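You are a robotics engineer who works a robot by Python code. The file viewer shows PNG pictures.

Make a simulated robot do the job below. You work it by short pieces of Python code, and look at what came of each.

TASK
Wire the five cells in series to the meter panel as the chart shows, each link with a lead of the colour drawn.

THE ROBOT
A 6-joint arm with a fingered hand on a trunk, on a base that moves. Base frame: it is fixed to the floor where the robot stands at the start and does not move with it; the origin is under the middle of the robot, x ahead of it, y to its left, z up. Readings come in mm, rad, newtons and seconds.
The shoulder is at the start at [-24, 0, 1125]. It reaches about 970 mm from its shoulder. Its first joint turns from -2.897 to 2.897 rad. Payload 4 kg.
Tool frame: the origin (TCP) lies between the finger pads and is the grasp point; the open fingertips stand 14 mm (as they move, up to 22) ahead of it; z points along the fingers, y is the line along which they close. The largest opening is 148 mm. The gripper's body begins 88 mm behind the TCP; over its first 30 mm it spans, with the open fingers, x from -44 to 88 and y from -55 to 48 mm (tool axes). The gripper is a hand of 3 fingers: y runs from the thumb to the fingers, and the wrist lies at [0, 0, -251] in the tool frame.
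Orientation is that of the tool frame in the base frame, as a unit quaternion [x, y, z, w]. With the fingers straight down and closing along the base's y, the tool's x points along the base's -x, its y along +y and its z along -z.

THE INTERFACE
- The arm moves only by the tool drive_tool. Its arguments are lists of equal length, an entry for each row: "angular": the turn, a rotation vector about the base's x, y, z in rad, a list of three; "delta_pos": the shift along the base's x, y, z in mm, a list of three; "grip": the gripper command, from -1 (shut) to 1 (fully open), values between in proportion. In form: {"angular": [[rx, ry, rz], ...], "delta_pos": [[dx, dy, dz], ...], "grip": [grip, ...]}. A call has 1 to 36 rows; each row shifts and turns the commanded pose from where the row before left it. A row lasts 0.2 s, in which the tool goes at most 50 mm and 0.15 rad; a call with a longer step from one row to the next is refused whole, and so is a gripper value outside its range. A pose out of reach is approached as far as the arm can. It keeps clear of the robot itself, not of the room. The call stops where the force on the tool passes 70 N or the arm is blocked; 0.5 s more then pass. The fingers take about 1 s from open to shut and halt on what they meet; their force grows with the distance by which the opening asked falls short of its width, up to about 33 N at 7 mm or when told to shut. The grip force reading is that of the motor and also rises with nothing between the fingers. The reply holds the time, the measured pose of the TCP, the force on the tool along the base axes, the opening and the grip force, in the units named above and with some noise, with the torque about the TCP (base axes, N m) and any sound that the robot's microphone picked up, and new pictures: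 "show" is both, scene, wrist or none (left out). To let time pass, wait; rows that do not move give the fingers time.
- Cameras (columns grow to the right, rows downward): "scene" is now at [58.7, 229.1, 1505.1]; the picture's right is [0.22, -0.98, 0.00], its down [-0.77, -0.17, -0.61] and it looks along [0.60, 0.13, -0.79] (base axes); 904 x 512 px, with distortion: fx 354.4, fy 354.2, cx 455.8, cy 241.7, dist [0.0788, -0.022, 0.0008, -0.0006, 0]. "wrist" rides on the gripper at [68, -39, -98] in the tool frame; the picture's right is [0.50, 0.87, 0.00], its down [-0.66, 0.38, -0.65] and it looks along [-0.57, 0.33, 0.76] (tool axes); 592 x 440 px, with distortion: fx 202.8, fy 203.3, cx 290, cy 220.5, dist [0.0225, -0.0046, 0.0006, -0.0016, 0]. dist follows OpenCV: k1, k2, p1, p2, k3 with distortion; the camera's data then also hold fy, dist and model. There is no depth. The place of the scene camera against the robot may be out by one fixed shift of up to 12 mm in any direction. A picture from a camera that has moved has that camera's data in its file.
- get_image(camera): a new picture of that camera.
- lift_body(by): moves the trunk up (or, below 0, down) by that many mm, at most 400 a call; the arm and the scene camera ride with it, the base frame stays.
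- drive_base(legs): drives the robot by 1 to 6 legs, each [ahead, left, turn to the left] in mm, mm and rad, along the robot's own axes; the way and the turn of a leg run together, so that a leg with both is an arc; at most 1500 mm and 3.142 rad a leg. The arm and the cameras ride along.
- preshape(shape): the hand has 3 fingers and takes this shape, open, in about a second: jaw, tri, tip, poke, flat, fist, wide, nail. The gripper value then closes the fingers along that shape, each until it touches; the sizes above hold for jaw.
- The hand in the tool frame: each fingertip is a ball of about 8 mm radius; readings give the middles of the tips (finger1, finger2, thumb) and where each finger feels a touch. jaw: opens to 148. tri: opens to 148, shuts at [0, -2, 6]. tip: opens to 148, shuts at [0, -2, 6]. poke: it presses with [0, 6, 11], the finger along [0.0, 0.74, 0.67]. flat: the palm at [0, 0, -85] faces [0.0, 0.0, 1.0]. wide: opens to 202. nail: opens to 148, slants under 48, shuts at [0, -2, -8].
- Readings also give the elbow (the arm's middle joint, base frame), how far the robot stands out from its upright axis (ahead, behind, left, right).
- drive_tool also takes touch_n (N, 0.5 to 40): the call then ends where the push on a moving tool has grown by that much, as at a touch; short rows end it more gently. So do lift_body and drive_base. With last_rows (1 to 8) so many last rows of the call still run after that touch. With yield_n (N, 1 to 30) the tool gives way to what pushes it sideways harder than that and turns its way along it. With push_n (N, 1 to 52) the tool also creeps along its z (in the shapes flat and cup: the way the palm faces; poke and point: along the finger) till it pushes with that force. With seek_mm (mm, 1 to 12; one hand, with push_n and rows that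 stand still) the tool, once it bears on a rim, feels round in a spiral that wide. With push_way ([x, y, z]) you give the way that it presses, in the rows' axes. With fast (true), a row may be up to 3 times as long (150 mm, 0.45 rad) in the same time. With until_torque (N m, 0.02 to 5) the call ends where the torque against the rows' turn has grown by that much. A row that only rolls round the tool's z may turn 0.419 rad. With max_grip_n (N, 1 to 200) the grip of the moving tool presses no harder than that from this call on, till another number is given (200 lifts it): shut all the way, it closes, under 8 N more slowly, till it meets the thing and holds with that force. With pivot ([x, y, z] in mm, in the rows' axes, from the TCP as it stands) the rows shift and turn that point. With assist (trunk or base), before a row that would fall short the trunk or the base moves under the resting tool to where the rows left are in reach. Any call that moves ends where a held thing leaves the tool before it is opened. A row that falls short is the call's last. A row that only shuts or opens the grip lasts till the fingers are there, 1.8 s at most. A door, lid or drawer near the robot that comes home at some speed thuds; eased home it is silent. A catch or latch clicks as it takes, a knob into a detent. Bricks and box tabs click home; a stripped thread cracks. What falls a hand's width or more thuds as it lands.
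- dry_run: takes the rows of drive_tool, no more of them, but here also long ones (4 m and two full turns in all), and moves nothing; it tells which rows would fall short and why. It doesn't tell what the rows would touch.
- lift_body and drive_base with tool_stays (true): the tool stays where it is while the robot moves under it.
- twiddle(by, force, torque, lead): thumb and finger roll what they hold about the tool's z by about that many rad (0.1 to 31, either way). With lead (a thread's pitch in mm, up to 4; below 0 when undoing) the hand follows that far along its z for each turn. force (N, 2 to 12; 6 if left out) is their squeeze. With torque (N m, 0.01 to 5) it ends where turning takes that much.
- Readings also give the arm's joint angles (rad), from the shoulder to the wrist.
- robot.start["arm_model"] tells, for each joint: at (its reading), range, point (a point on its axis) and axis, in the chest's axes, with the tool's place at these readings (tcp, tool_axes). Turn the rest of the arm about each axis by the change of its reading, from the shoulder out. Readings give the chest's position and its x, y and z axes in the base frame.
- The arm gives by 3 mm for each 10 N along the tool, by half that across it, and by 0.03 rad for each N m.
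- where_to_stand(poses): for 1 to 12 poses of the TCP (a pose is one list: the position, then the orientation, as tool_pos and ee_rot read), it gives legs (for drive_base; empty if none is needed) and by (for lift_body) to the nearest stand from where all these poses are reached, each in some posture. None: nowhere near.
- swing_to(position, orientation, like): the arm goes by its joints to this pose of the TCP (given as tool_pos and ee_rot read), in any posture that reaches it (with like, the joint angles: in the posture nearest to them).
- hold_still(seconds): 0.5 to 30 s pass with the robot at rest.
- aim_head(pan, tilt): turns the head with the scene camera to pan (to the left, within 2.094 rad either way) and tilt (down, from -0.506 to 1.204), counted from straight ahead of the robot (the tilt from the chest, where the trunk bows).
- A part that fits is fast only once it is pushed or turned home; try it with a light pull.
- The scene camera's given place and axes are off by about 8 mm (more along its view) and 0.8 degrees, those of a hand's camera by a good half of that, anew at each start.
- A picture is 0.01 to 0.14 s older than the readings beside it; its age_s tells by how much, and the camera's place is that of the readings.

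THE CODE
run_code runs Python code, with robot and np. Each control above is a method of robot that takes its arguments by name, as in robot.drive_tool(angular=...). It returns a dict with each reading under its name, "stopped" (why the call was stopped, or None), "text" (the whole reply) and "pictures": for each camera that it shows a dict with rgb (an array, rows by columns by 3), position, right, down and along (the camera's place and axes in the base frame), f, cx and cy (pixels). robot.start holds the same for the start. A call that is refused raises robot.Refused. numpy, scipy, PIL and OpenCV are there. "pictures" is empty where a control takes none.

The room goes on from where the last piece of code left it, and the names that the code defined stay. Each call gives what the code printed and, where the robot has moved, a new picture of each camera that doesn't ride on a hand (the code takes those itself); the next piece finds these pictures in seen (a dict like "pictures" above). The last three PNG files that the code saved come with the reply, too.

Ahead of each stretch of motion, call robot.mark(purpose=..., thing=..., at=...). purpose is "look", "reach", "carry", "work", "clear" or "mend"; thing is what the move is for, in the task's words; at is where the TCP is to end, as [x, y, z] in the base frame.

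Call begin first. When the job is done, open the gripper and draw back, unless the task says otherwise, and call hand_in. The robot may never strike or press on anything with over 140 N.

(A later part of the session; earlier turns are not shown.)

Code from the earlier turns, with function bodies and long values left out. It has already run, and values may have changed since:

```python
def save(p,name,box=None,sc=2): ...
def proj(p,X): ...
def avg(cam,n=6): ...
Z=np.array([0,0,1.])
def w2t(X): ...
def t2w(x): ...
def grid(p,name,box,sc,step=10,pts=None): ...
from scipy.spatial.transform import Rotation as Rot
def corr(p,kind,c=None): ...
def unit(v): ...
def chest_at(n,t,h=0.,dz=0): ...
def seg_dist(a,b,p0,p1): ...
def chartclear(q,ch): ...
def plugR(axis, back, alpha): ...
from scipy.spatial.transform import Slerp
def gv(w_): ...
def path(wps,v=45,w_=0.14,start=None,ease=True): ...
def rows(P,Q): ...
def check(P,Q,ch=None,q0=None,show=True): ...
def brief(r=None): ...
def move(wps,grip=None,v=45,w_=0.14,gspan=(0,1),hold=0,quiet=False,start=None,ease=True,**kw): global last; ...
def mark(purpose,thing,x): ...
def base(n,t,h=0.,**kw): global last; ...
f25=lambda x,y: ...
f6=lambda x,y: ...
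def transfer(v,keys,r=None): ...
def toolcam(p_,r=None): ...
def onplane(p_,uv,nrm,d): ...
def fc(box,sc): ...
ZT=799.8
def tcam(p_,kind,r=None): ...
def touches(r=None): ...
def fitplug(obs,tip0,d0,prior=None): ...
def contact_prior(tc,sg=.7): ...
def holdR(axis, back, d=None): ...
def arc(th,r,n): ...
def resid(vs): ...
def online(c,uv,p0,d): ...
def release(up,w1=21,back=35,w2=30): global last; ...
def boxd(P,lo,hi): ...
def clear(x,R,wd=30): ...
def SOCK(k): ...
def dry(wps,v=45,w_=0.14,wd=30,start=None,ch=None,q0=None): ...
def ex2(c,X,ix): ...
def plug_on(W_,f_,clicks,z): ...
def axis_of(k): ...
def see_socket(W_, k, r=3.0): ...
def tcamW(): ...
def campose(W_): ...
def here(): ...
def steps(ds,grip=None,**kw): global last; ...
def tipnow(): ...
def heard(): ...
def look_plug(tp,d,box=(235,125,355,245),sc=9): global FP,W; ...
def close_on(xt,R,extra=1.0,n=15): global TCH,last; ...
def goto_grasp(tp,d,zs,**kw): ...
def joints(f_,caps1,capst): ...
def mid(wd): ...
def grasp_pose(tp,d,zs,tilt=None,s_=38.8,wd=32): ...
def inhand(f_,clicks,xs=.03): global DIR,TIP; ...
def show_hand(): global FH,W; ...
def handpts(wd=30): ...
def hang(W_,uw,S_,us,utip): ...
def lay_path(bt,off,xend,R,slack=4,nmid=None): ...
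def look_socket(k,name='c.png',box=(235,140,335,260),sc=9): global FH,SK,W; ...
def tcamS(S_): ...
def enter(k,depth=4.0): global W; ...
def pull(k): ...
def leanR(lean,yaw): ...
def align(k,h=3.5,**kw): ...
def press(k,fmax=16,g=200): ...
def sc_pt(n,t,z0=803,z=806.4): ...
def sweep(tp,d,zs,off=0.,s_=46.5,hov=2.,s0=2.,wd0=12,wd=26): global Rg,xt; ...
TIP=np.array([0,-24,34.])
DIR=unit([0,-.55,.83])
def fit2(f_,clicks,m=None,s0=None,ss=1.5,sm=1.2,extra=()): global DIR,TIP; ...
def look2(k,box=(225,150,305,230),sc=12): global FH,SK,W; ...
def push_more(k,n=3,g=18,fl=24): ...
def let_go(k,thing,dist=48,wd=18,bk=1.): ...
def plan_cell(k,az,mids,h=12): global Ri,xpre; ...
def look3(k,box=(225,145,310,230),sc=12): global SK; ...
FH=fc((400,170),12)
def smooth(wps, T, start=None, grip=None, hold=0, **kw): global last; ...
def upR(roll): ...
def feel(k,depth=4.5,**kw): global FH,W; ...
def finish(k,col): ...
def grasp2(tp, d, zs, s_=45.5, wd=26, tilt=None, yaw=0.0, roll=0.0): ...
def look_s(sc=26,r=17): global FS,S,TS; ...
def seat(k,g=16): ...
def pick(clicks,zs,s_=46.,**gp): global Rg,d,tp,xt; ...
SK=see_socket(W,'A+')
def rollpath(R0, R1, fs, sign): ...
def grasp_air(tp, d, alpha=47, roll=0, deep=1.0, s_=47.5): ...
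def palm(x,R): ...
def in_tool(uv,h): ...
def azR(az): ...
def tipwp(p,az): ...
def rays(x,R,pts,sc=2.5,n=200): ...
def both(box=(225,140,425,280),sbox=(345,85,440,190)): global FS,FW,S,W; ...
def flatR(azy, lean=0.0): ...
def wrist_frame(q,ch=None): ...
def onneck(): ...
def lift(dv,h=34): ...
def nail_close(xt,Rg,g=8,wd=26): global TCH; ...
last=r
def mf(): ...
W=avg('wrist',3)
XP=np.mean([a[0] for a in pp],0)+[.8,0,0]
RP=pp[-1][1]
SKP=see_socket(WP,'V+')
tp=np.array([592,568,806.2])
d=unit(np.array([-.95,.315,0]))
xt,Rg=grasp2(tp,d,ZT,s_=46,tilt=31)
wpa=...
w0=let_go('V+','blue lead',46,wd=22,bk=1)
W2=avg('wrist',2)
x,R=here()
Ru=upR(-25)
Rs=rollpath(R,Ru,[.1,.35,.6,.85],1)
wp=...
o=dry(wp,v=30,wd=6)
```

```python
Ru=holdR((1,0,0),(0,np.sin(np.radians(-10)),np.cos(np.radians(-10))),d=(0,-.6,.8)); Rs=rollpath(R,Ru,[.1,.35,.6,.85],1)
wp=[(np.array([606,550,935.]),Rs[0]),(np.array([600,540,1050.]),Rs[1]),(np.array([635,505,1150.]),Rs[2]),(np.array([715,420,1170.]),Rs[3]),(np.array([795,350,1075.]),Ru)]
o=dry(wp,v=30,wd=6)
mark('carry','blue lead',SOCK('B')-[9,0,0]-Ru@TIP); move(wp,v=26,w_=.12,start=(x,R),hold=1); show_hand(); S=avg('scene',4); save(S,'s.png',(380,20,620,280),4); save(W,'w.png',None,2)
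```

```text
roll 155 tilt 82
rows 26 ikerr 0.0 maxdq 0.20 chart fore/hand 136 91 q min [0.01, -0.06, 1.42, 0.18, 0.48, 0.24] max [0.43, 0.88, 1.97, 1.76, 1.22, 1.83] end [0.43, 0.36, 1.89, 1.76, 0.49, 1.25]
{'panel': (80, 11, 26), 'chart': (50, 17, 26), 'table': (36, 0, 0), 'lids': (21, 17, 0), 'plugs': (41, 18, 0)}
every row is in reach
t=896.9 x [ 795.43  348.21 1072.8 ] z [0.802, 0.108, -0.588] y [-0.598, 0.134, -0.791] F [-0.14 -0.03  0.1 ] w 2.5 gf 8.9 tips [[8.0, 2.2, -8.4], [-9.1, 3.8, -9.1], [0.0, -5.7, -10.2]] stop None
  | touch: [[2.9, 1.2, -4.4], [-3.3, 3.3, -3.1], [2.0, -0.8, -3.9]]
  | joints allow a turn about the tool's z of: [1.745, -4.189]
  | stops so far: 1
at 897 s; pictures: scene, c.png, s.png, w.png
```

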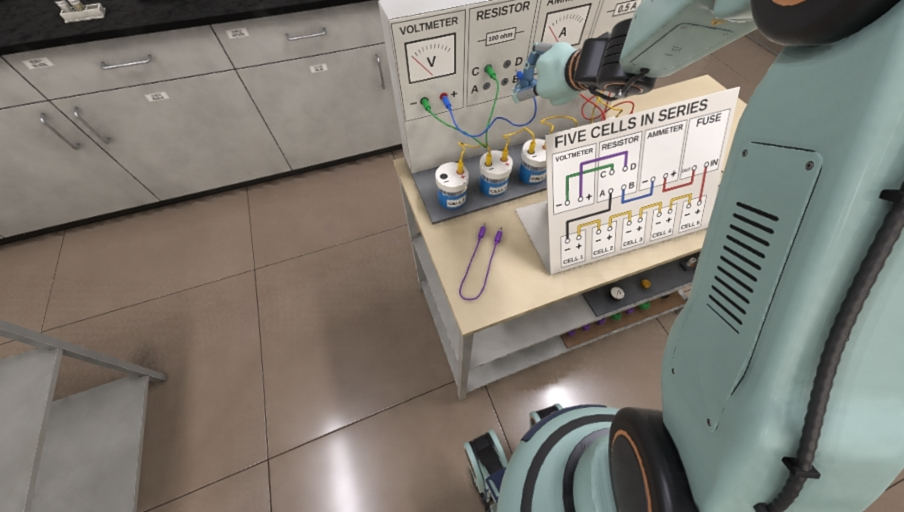

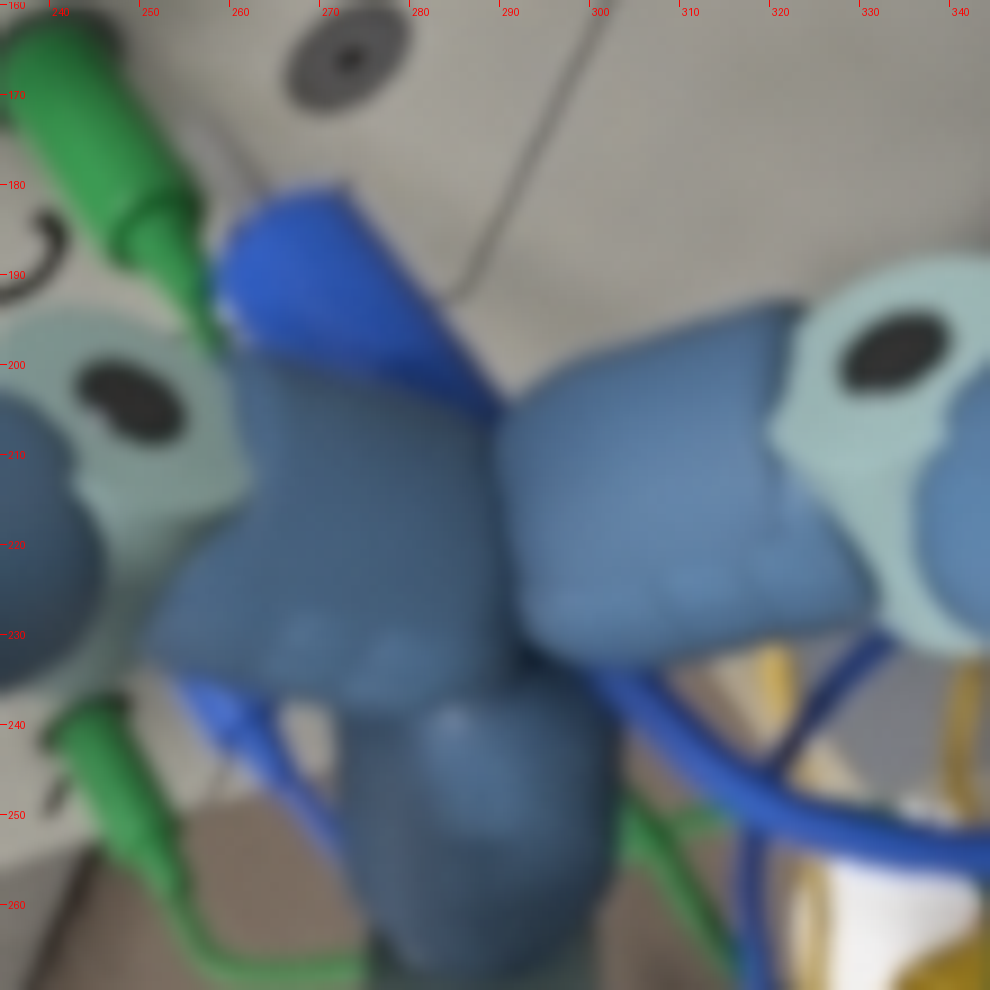

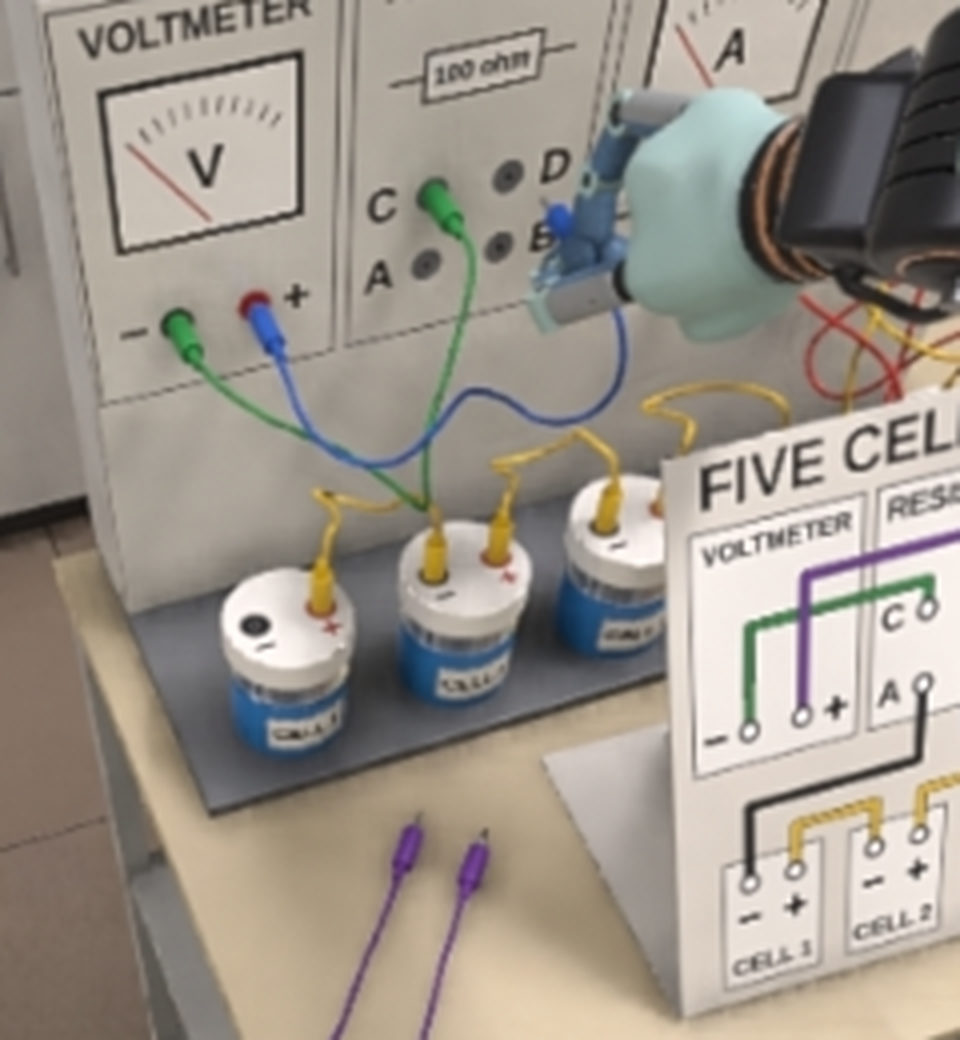

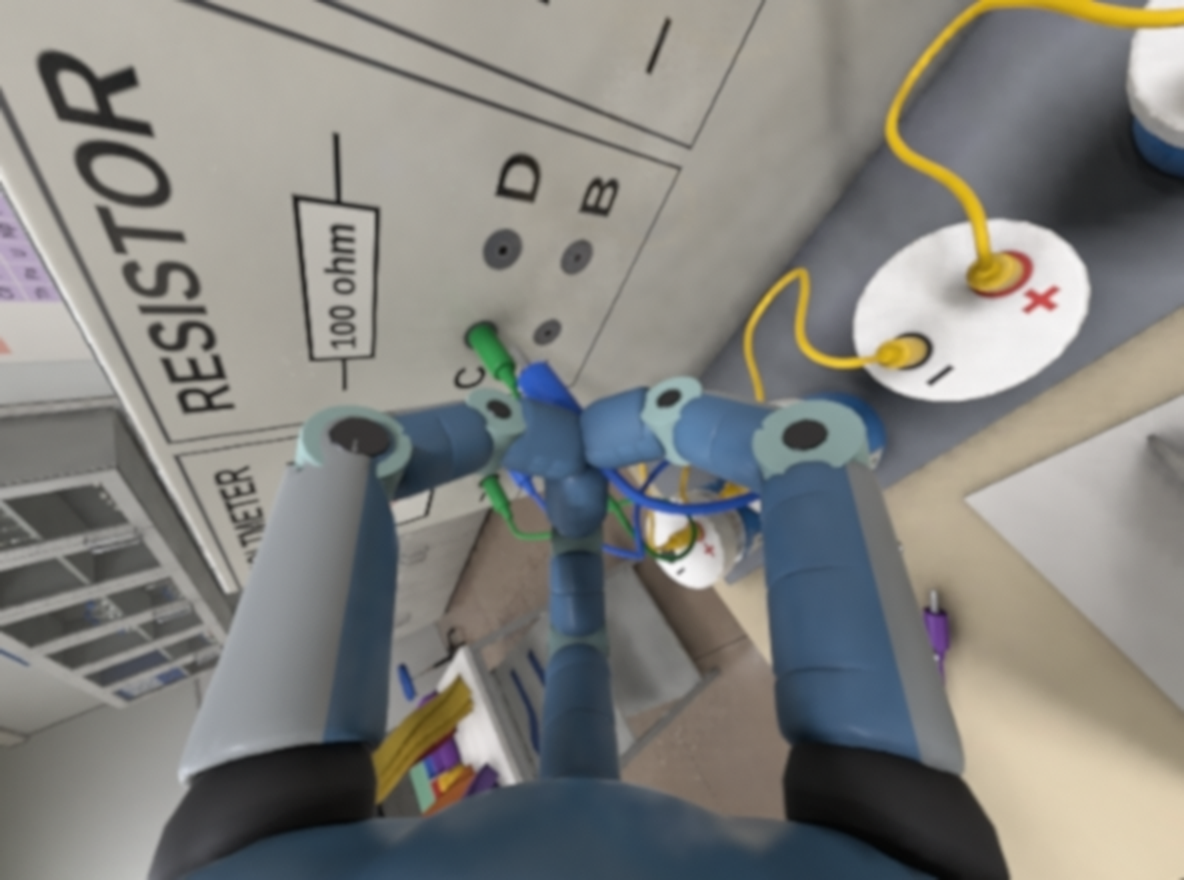

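```python
fit2(FH,{'tip':(194,120),'front':(281,243)},s0=48,ss=.8); Ru=upR(-12)
wp=[(SOCK('B')+[-26,0,12]-Ru@TIP,Ru),(SOCK('B')+[-9,1.3,0]-Ru@TIP,Ru)]
o=dry(wp,v=18,wd=6); move(wp,v=18,start=here(),hold=1)
look3('B')
```

```text
tip [ -2.52 -25.79  35.46] dir [-0.051, -0.574, 0.818] alpha 35.2 res [-0.2 -0.1  0.6  0.4  0.   0.  -0.3 -0.2  0.3] sd [0.67 0.37 1.  ]
s 48.3
rows 6 ikerr 0.0 maxdq 0.06 chart fore/hand 100 60 q min [0.41, 0.37, 1.78, 1.77, 0.5, 1.16] max [0.44, 0.56, 1.89, 1.96, 0.55, 1.24] end [0.41, 0.56, 1.78, 1.96, 0.54, 1.17]
{'panel': (40, 11, 6), 'chart': (24, 18, 4), 'table': (194, 1, 6), 'lids': (94, 1, 6), 'plugs': (40, 11, 6)}
every row is in reach
t=898.7 x [ 836.06  345.23 1013.7 ] z [0.818, 0.12, -0.562] y [-0.573, 0.257, -0.778] F [0.02 0.81 0.2 ] w 2.5 gf 9.3 tips [[8.0, 2.2, -8.4], [-9.1, 3.8, -9.1], [0.0, -5.7, -10.2]] stop None
  | touch: [[3.6, 1.4, -4.5], [-3.4, 3.4, -3.3], [2.3, -1.0, -3.9]]
  | joints allow a turn about the tool's z of: [1.745, -4.189]
  | stops so far: 1
socket [ 889.37  342.13 1012.74] off [ 0.   1.  -1.9] [[3.6, 1.4, -4.5], [-3.4, 3.4, -3.3], [2.3, -1.0, -3.9]]
pred [[377.0, 339.0], [500.0, 508.0], [743.0, 840.0], [848.0, 983.0]] sock [[327.0, 218.0]] tip-SK [-9.45  1.76  1.07]
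at 899 s; pictures: scene, c.png
```

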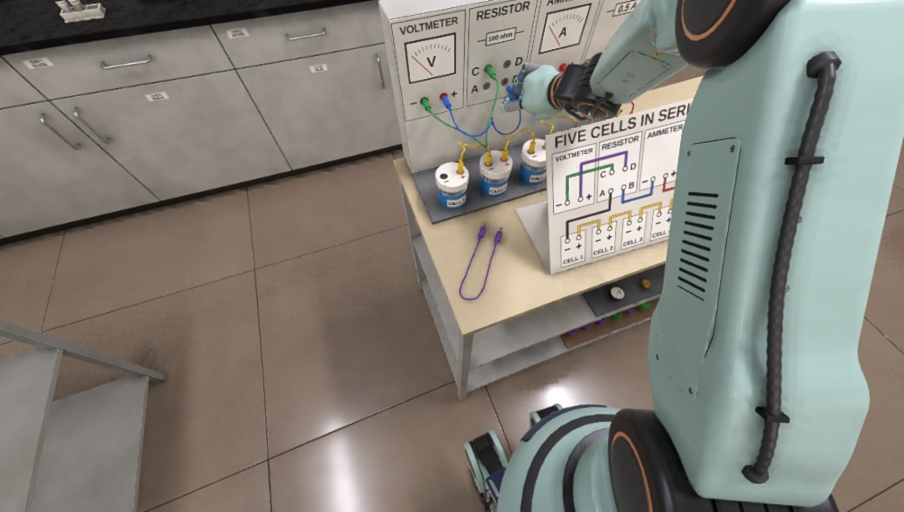

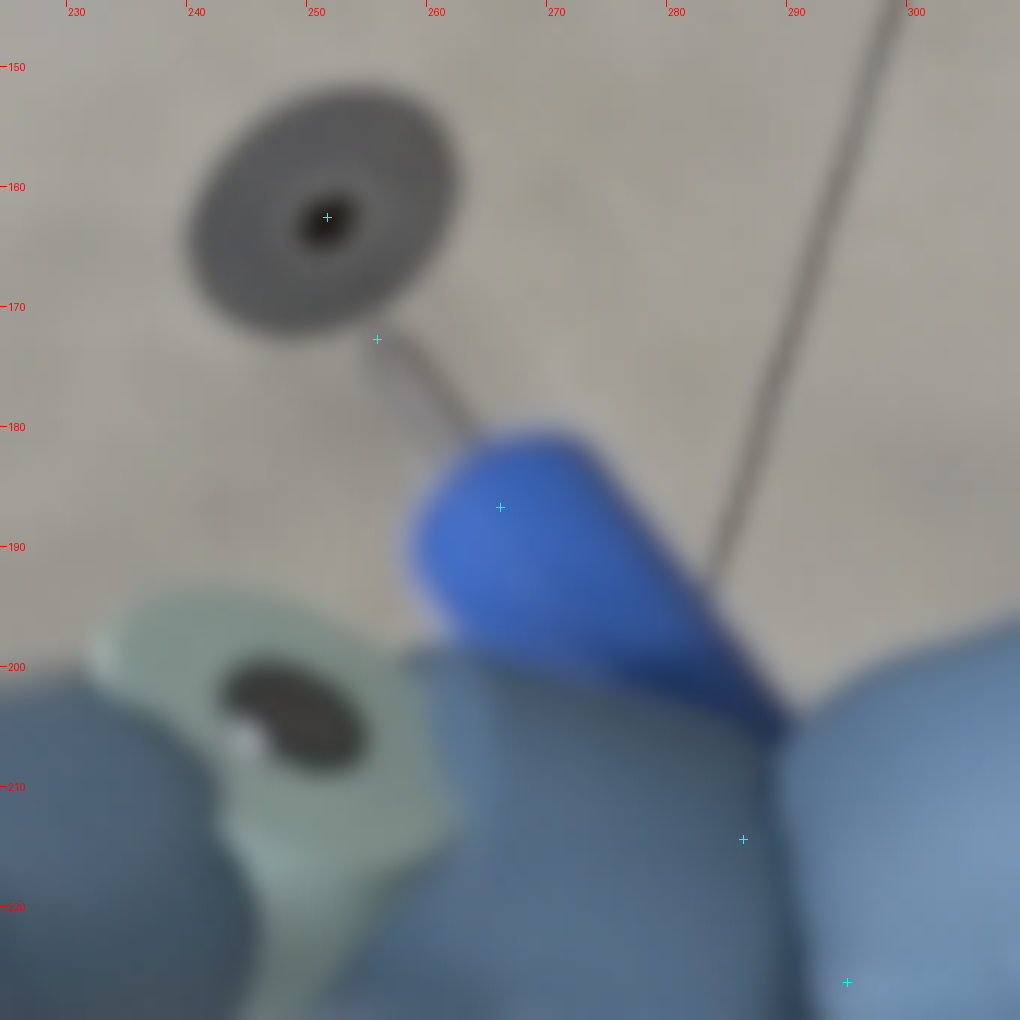

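```python
fit2(FH,{'tip':(376,333),'front':(502,510)},s0=48,ss=.8)
mark('work','blue lead',SK+[15.5,0,0]-here()[1]@TIP); feel('B')
```

```text
tip [ -1.78 -26.09  34.61] dir [-0.034, -0.593, 0.804] alpha 36.5 res [-0.1  0.1  0.1 -0.3  0.  -0.2 -0.  -0.  -0.1] sd [0.67 0.37 1.02]
s 47.9
lat [ 0.   -0.87 -1.58] h 10.0
tip-socket [3.46 0.01 1.97] F [-2.92 -0.57  0.4 ] None [[2.8, 2.0, -2.8], [-3.5, 2.9, -2.8], [1.5, -1.4, -4.0]]
at 901 s; pictures: scene, c.png
```

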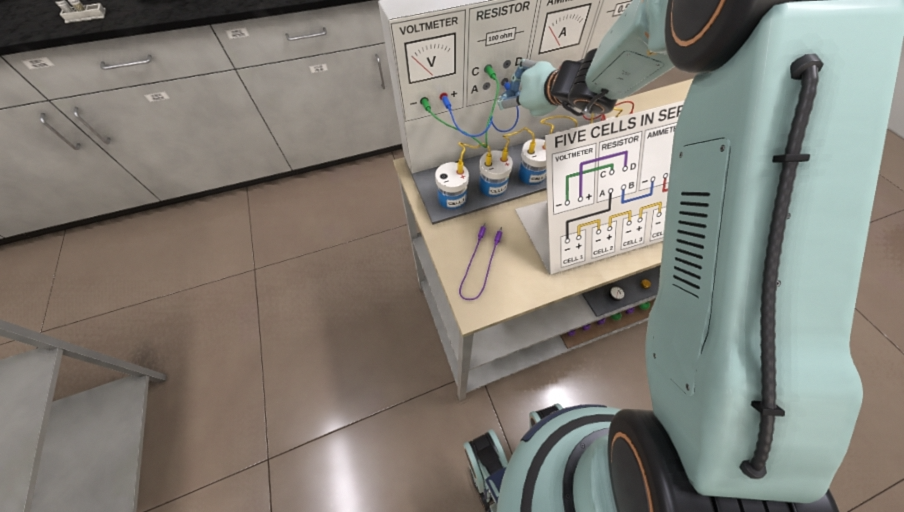

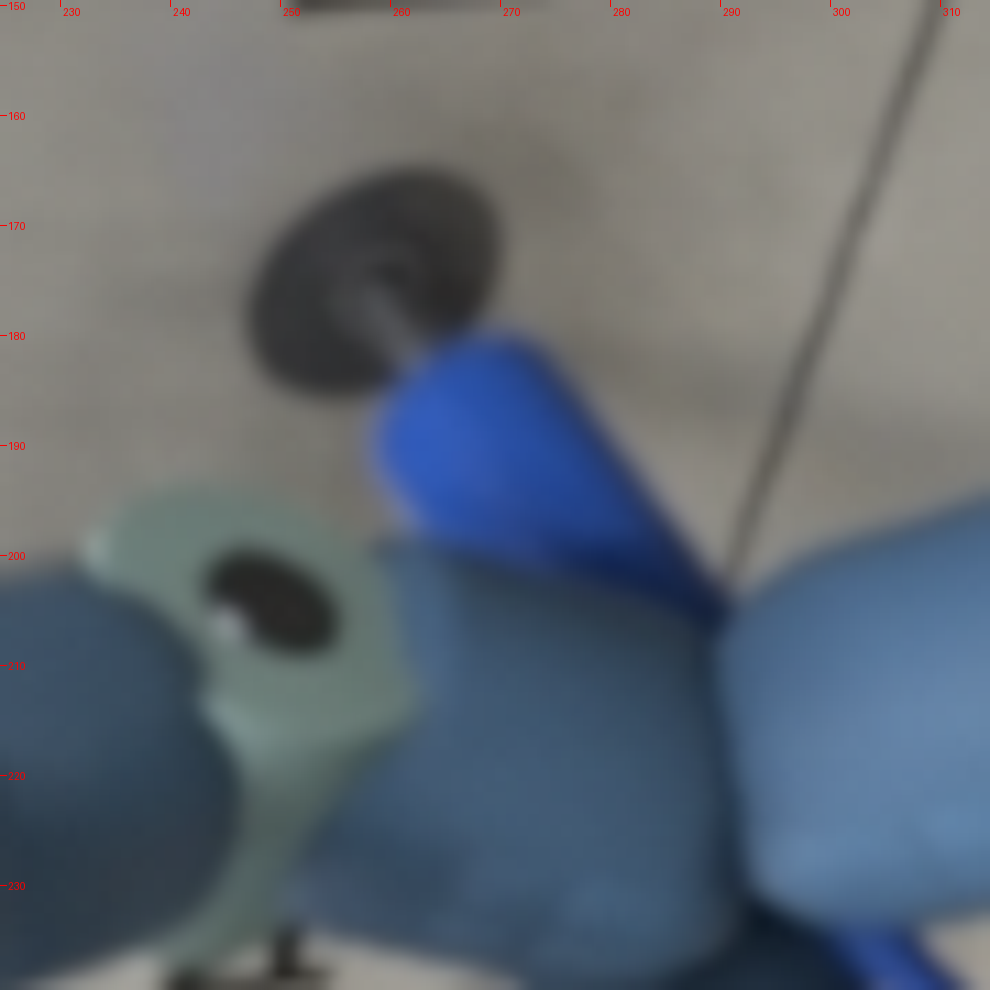

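```python
finish('B','blue'); S=avg('scene',4); save(S,'s.png',(380,20,620,280),4)
```

```text
depth 13.6 F [-16.81  -0.93   2.7 ] None [] [[3.0, 4.2, -2.8], [-3.3, 3.4, -2.9], [-0.4, 0.6, -3.9]]
depth 18.2 F [-9.7   0.97  1.4 ] ['heard: snap'] [[3.8, 3.5, -4.0], [-2.7, 3.2, -3.0], None]
snap True
pull 3.8 N, moved 2.0 []
True
at 906 s; pictures: scene, w.png, s.png
```

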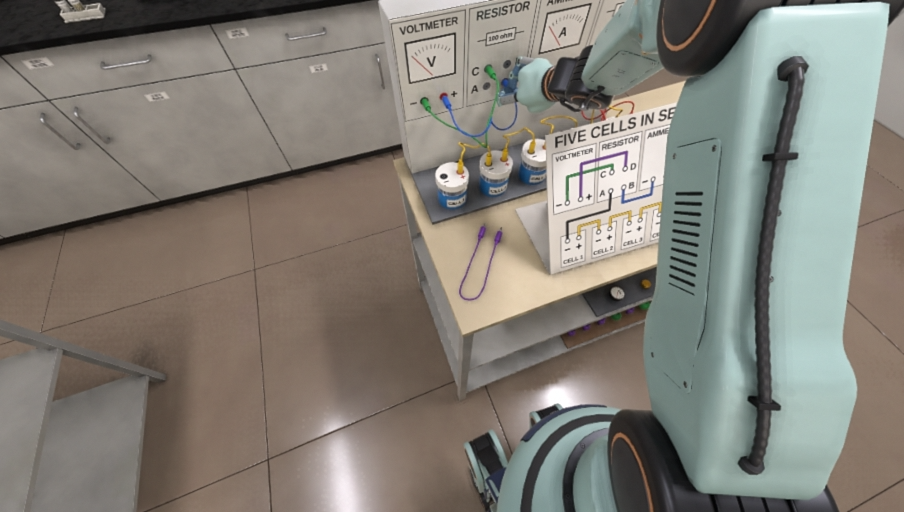

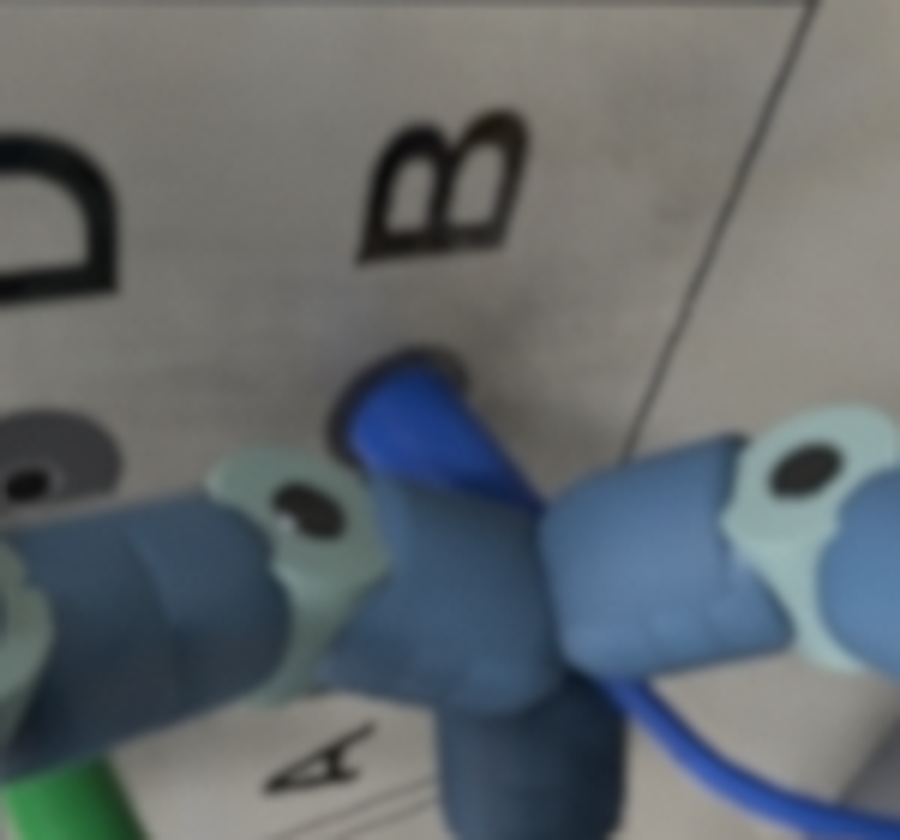

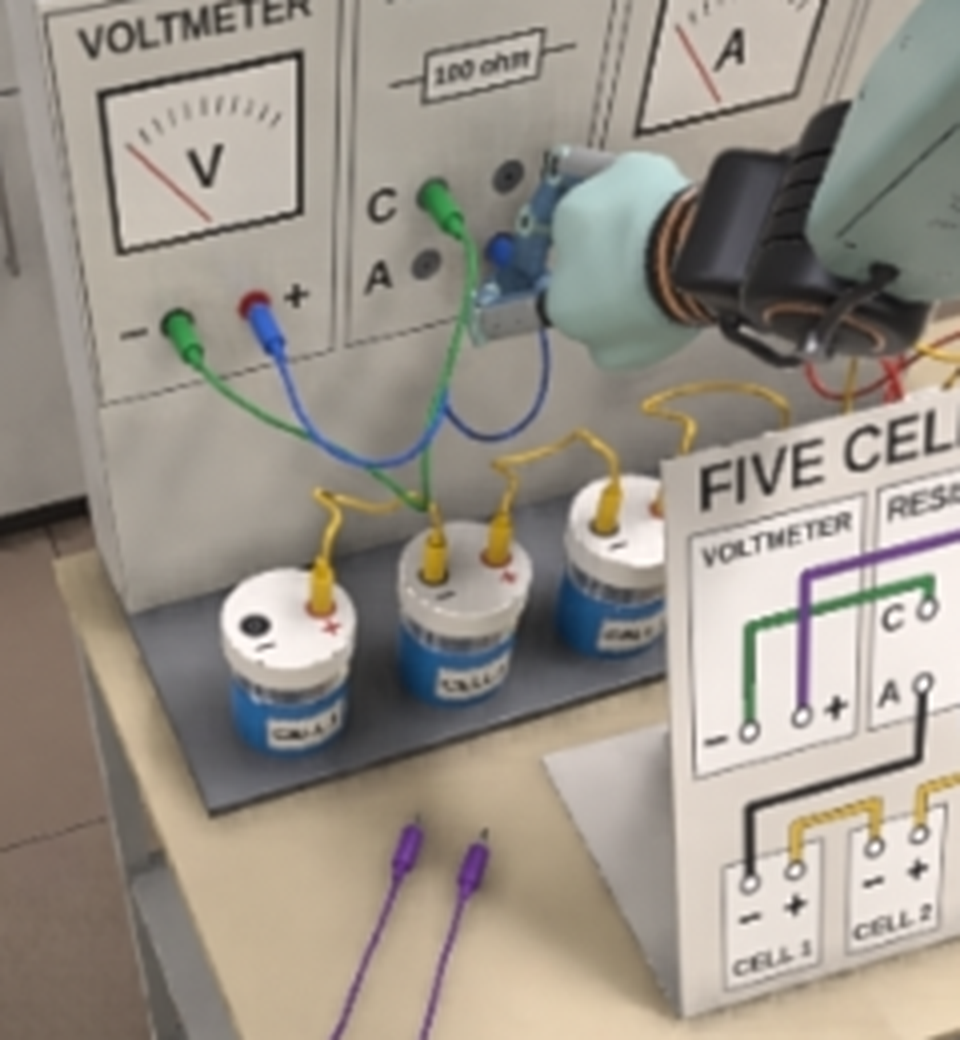

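```python
x,R=here(); dvP=unit(np.array([-1.,0,0])-RP[:,2]); Rs=Slerp([0,1],Rot.from_matrix([R,RP]))([.4,.9]).as_matrix(); dv=unit(np.array([-1.,0,0])-R[:,2])
wpa=[(np.array([775,385,1062.]),Rs[0]),(np.array([780,462,1050.]),Rs[1]),(XP+dvP*42,RP),(XP+dvP*15,RP)]
o=dry([(x+dv*18,R),(x+dv*50,R)]+wpa,v=25,wd=24)
w0=let_go('B','blue lead',50,wd=22,bk=1)
move(w0,v=16,quiet=True); print(touches(),last['stopped'],w2t(last['force']))
assert not any(touches())
mark('reach','blue lead',XP); move(wpa,v=22,hold=1)
W=avg('wrist',5); s1=see_socket(W,'V+'); print(s1-SKP); x,R=campose(W)
pts=[s1+[9-s_,0,0] for s_ in (15.5,42,52)]; grid(W,'c.png',(225,135,345,255),9,10,proj(corr(W,'w'),t2w(np.array(pts))))
```

```text
rows 13 ikerr 0.0 maxdq 0.08 chart fore/hand 93 59 q min [0.22, 0.33, 1.68, 1.86, 0.5, 1.18] max [0.45, 0.6, 2.03, 1.98, 0.6, 1.38] end [0.22, 0.51, 1.83, 1.96, 0.56, 1.38]
{'panel': (9, 11, 0), 'chart': (18, 4, 8), 'table': (187, 1, 0), 'lids': (88, 2, 13), 'plugs': (4, 10, 0)}
every row is in reach
[None, None, None] None [-0.32  0.43 -0.2 ]
t=912.2 x [ 841.66  483.42 1019.4 ] z [0.771, 0.306, -0.559] y [-0.637, 0.364, -0.68] F [-0.05 -0.09 -0.3 ] w 21.2 gf 0.1 tips [[16.6, 8.8, -8.0], [-16.8, 9.8, -8.2], [-0.2, -18.5, -8.0]] stop None
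  | joints allow a turn about the tool's z of: [1.571, -4.363]
  | stops so far: 1
[ 0.  -0.9 -0.3]
at 912 s; pictures: scene, c.png
```

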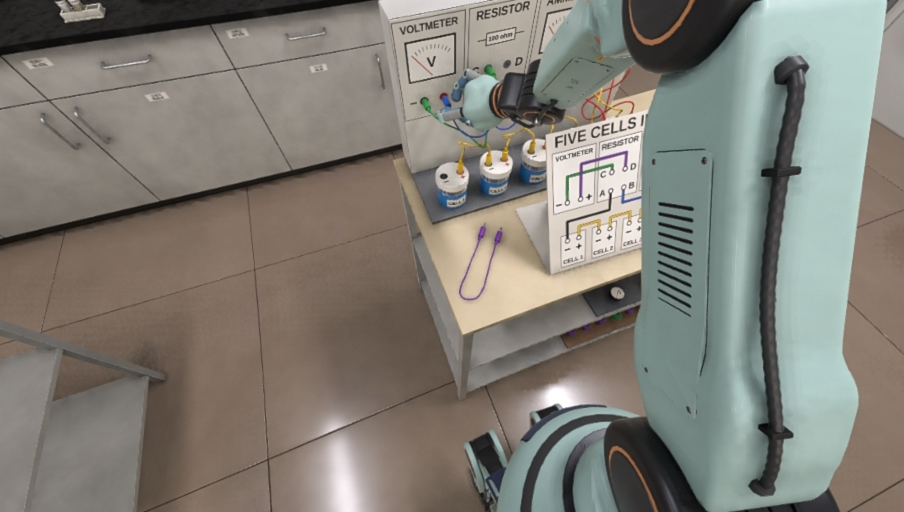

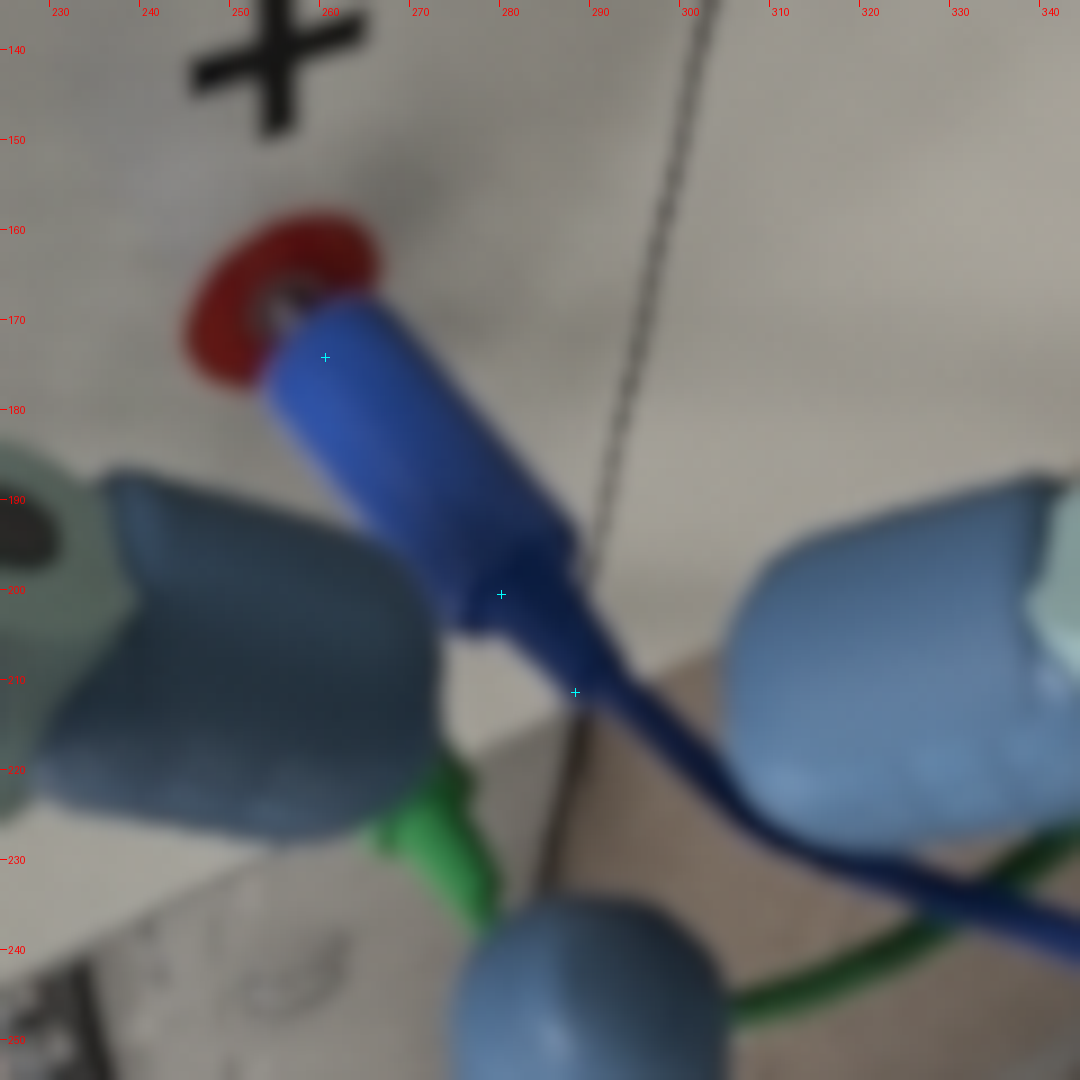

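```python
xg=XP+[-1.2,-.8,-.6]; x,R=here(); e=xg-x; print(e)
steps([e/5]*5,touch_n=2.5); print(here()[0]-xg,last['stopped'],touches(),w2t(last['force']))
steps([0*Z]*5,grip=[gv(16),gv(10),gv(5),-1.,-1.],max_grip_n=9); print(last['fingertips'],touches(),last['gripper_force'],mf())
W=avg('wrist',4); FH=fc((225,150),11); grid(W,'c.png',(225,150,315,240),11,10)
```

```text
[13.51  3.7  -5.24]
[0.53 2.48 0.12] None [None, None, None] [ 0.09 -0.05  0.8 ]
[[8.8, 4.6, -8.6], [-7.9, 3.9, -9.1], [-0.3, -7.9, -10.8]] [[3.2, 3.1, -4.3], [-3.9, 2.7, -2.9], [0.4, -1.9, -4.7]] 9.2 [-0.83 -0.11  0.02]
at 917 s; pictures: scene, c.png
```

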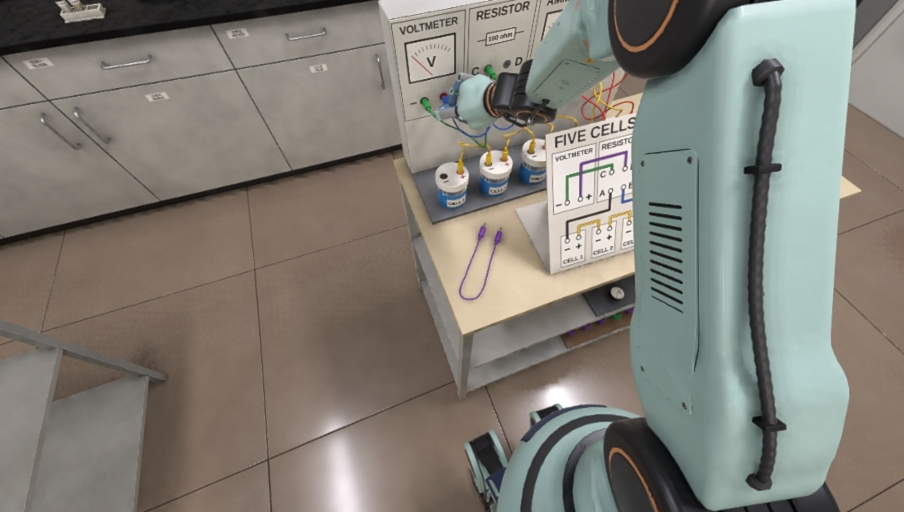

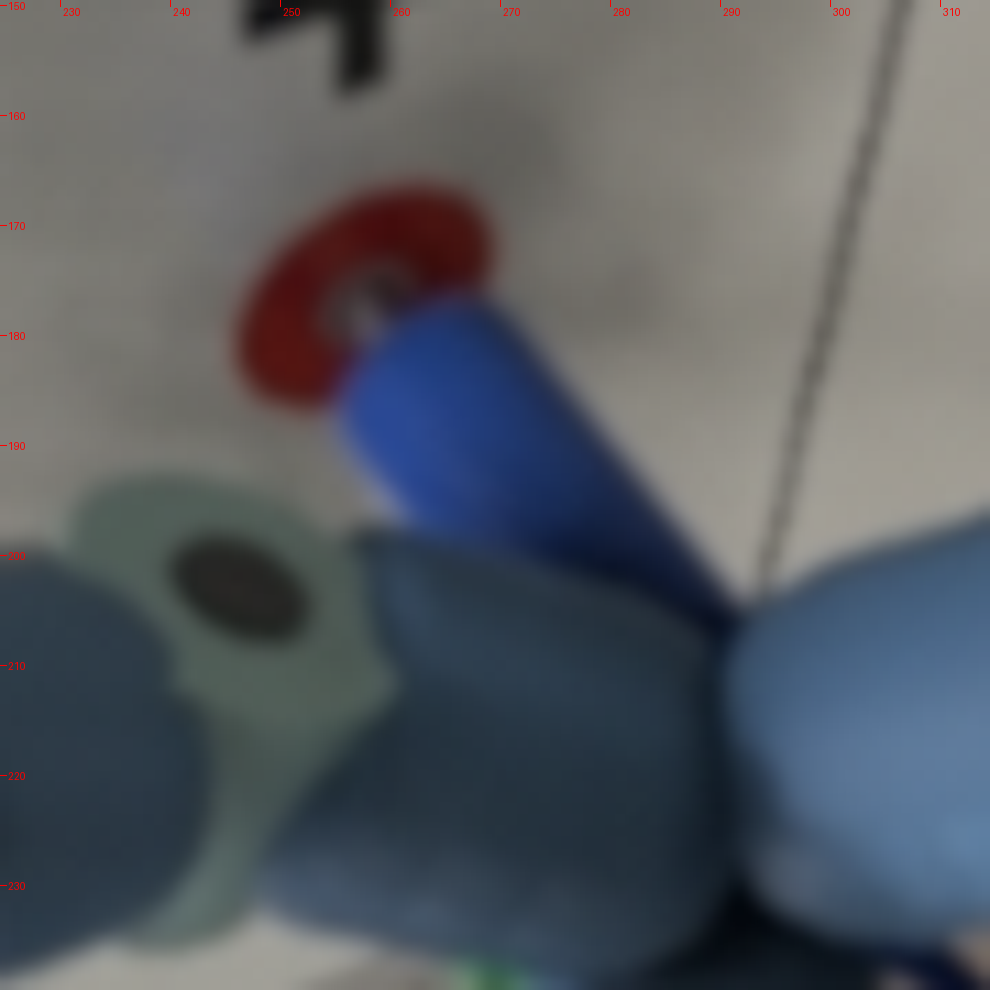

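```python
steps([0*Z,[1.3,0,0],[1.3,0,0],0*Z],grip=-1.,max_grip_n=2); print(last['fingertips'],touches(),last['gripper_force'],w2t(last['force']))
steps([0*Z]*3,grip=-1.,max_grip_n=14); print(last['fingertips'],touches(),last['gripper_force'],mf())
W=avg('wrist',4); FH=fc((225,150),11); grid(W,'c.png',(225,150,315,240),11,10)
```

```text
[[7.9, 5.6, -8.3], [-8.5, 5.3, -8.1], [-0.2, -8.3, -9.0]] [[2.9, 4.1, -4.3], [-3.2, 4.4, -3.4], [-0.1, -1.9, -4.5]] 2.2 [-6.59  0.13  0.6 ]
[[7.9, 5.6, -8.3], [-8.0, 5.4, -9.3], [0.1, -5.7, -10.4]] [[3.3, 4.2, -3.1], [-2.8, 2.7, -2.9], [0.4, 0.4, -4.9]] 14.1 [-6.37 -0.21 -0.36]
at 918 s; pictures: scene, c.png
```

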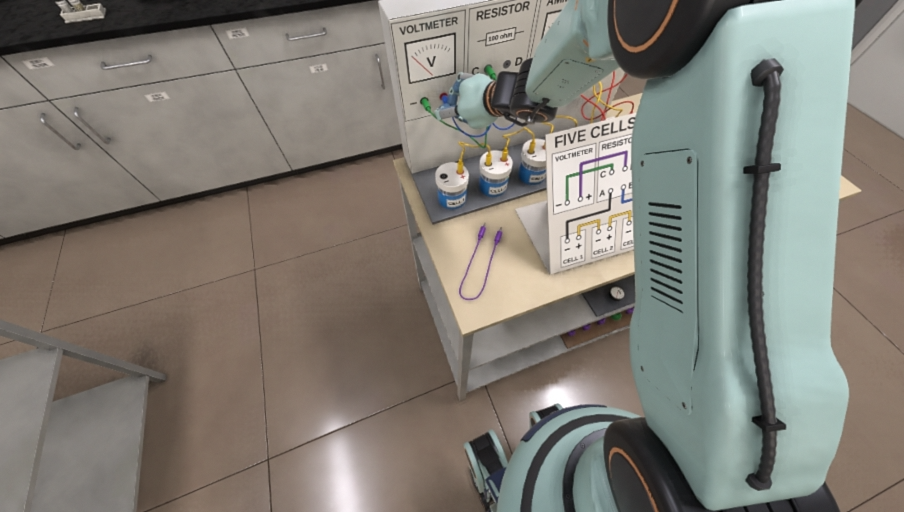

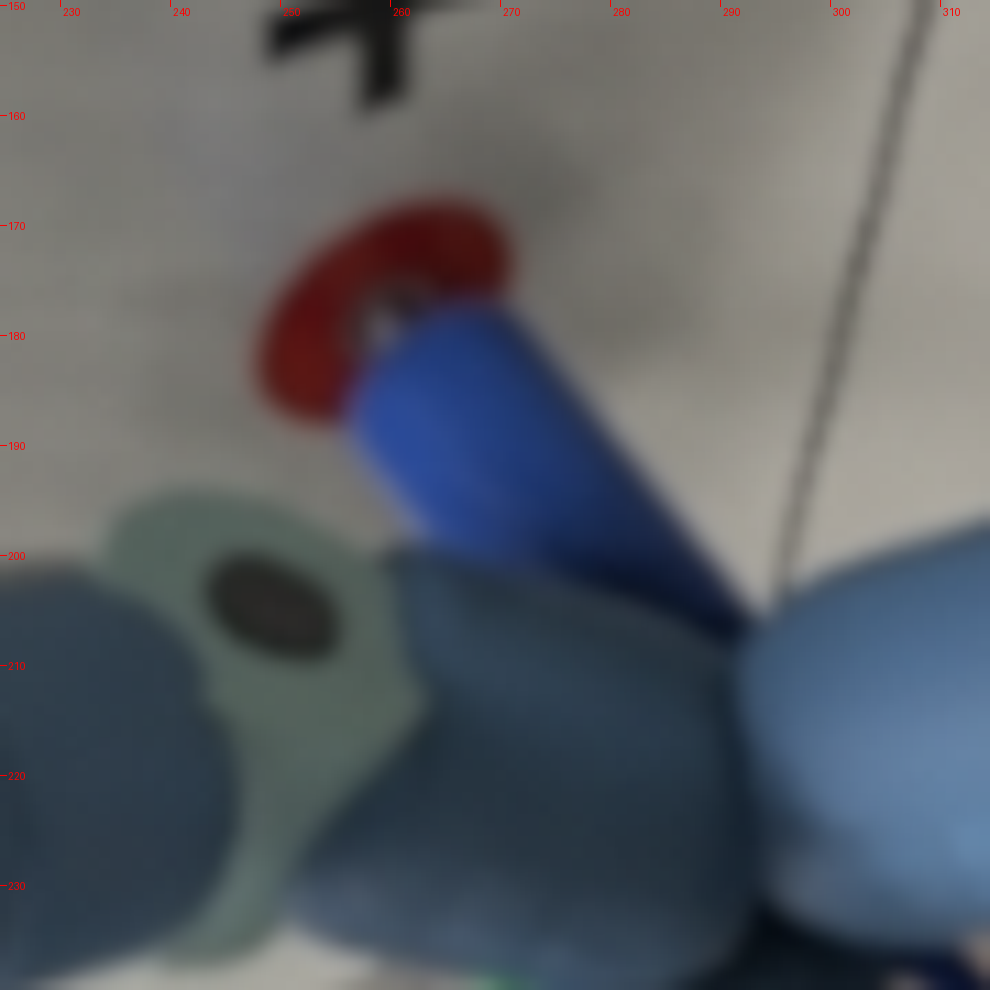

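```python
mark('work','blue lead',here()[0]+[-22,0,0])
steps([[-2,0,0]]*3+[0*Z]*2,max_grip_n=14); print(mf(),touches(),heard(),last['stopped'])
if onneck() and mf()[0]<5:
    steps([[-2.5,0,0]]*4+[[-6,0,0],0*Z,0*Z],max_grip_n=12); print(mf(),touches(),heard(),last['stopped'],last['fingertips'])
W=avg('wrist',4); FH=fc((225,150),11); grid(W,'c.png',(225,150,315,240),11,10)
```

```text
[ 1.83 -0.02  0.73] [[2.7, 1.7, -2.9], [-3.6, 1.8, -3.4], [0.0, -1.2, -5.0]] [] None
[-1.44 -0.06  0.5 ] [None, None, None] [] stopped in row 4: the held thing left the tool; the commanded pose is now the measured one [[7.1, 3.0, -9.0], [-7.2, 3.3, -9.3], [0.2, -6.6, -9.4]]
at 920 s; pictures: scene, c.png
```

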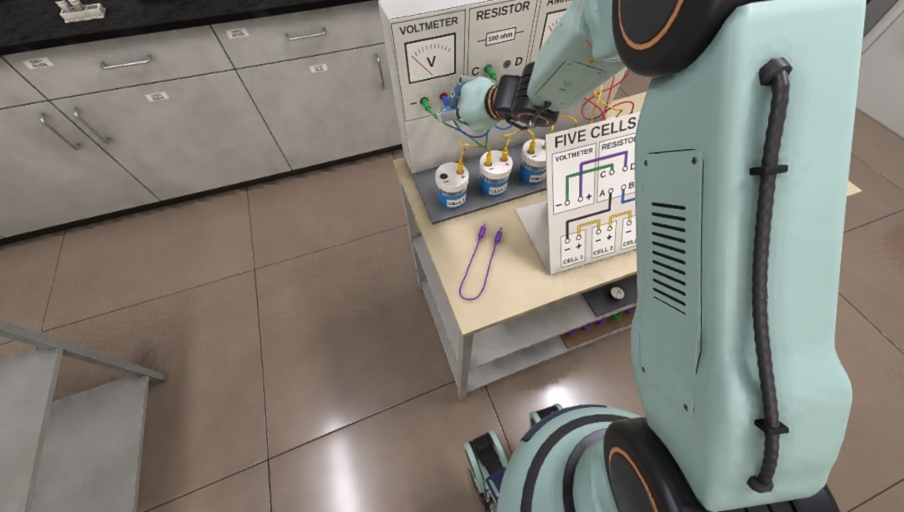

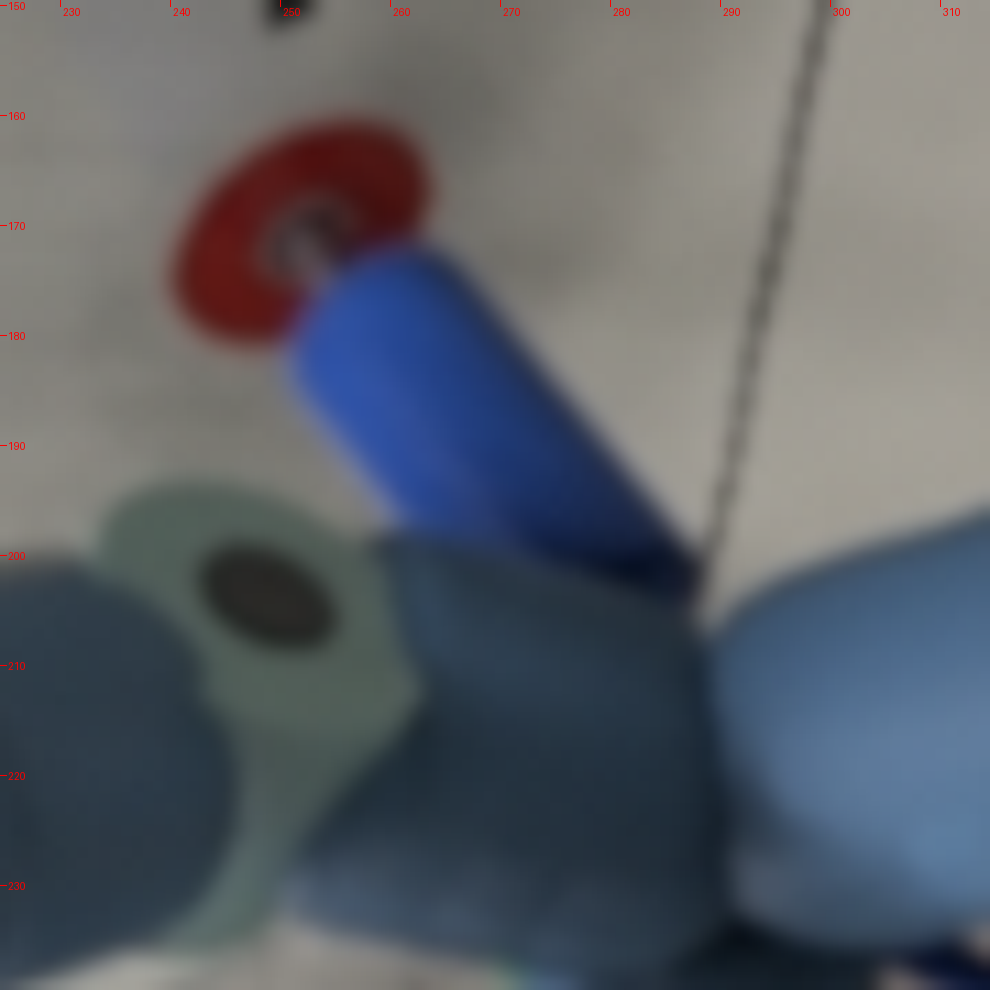

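```python
xg=XP+[2.2,-.6,-.4]; mark('mend','blue lead',xg); x=np.mean([here()[0] for i in range(4)],0); e=xg-x; print(e)
steps([0*Z]*2,grip=[gv(14),gv(22)]); steps([e/5]*5,touch_n=3); x=np.mean([here()[0] for i in range(4)],0); print(x-xg,last['stopped'],touches(),w2t(last['force']))
W=avg('wrist',4); grid(W,'w.png',(225,150,325,250),10,10)
steps([0*Z]*5,grip=[gv(16),gv(10),gv(5),-1.,-1.],max_grip_n=14); print(last['fingertips'],touches(),last['gripper_force'],mf(),heard())
W=avg('wrist',4); FH=fc((225,150),11); grid(W,'c.png',(225,150,315,240),11,10)
```

```text
[11.16 -2.5   1.39]
[ 0.51  0.09 -0.11] None [None, None, None] [-0.74  0.33  0.1 ]
[[9.5, 4.8, -10.4], [-10.2, 5.9, -10.3], [0.0, -9.4, -11.0]] [[3.1, 5.6, -3.5], [-4.1, 4.3, -2.6], [0.4, -3.8, -3.8]] 14.4 [-0.42 -0.08  0.31] []
at 925 s; pictures: scene, w.png, c.png
```

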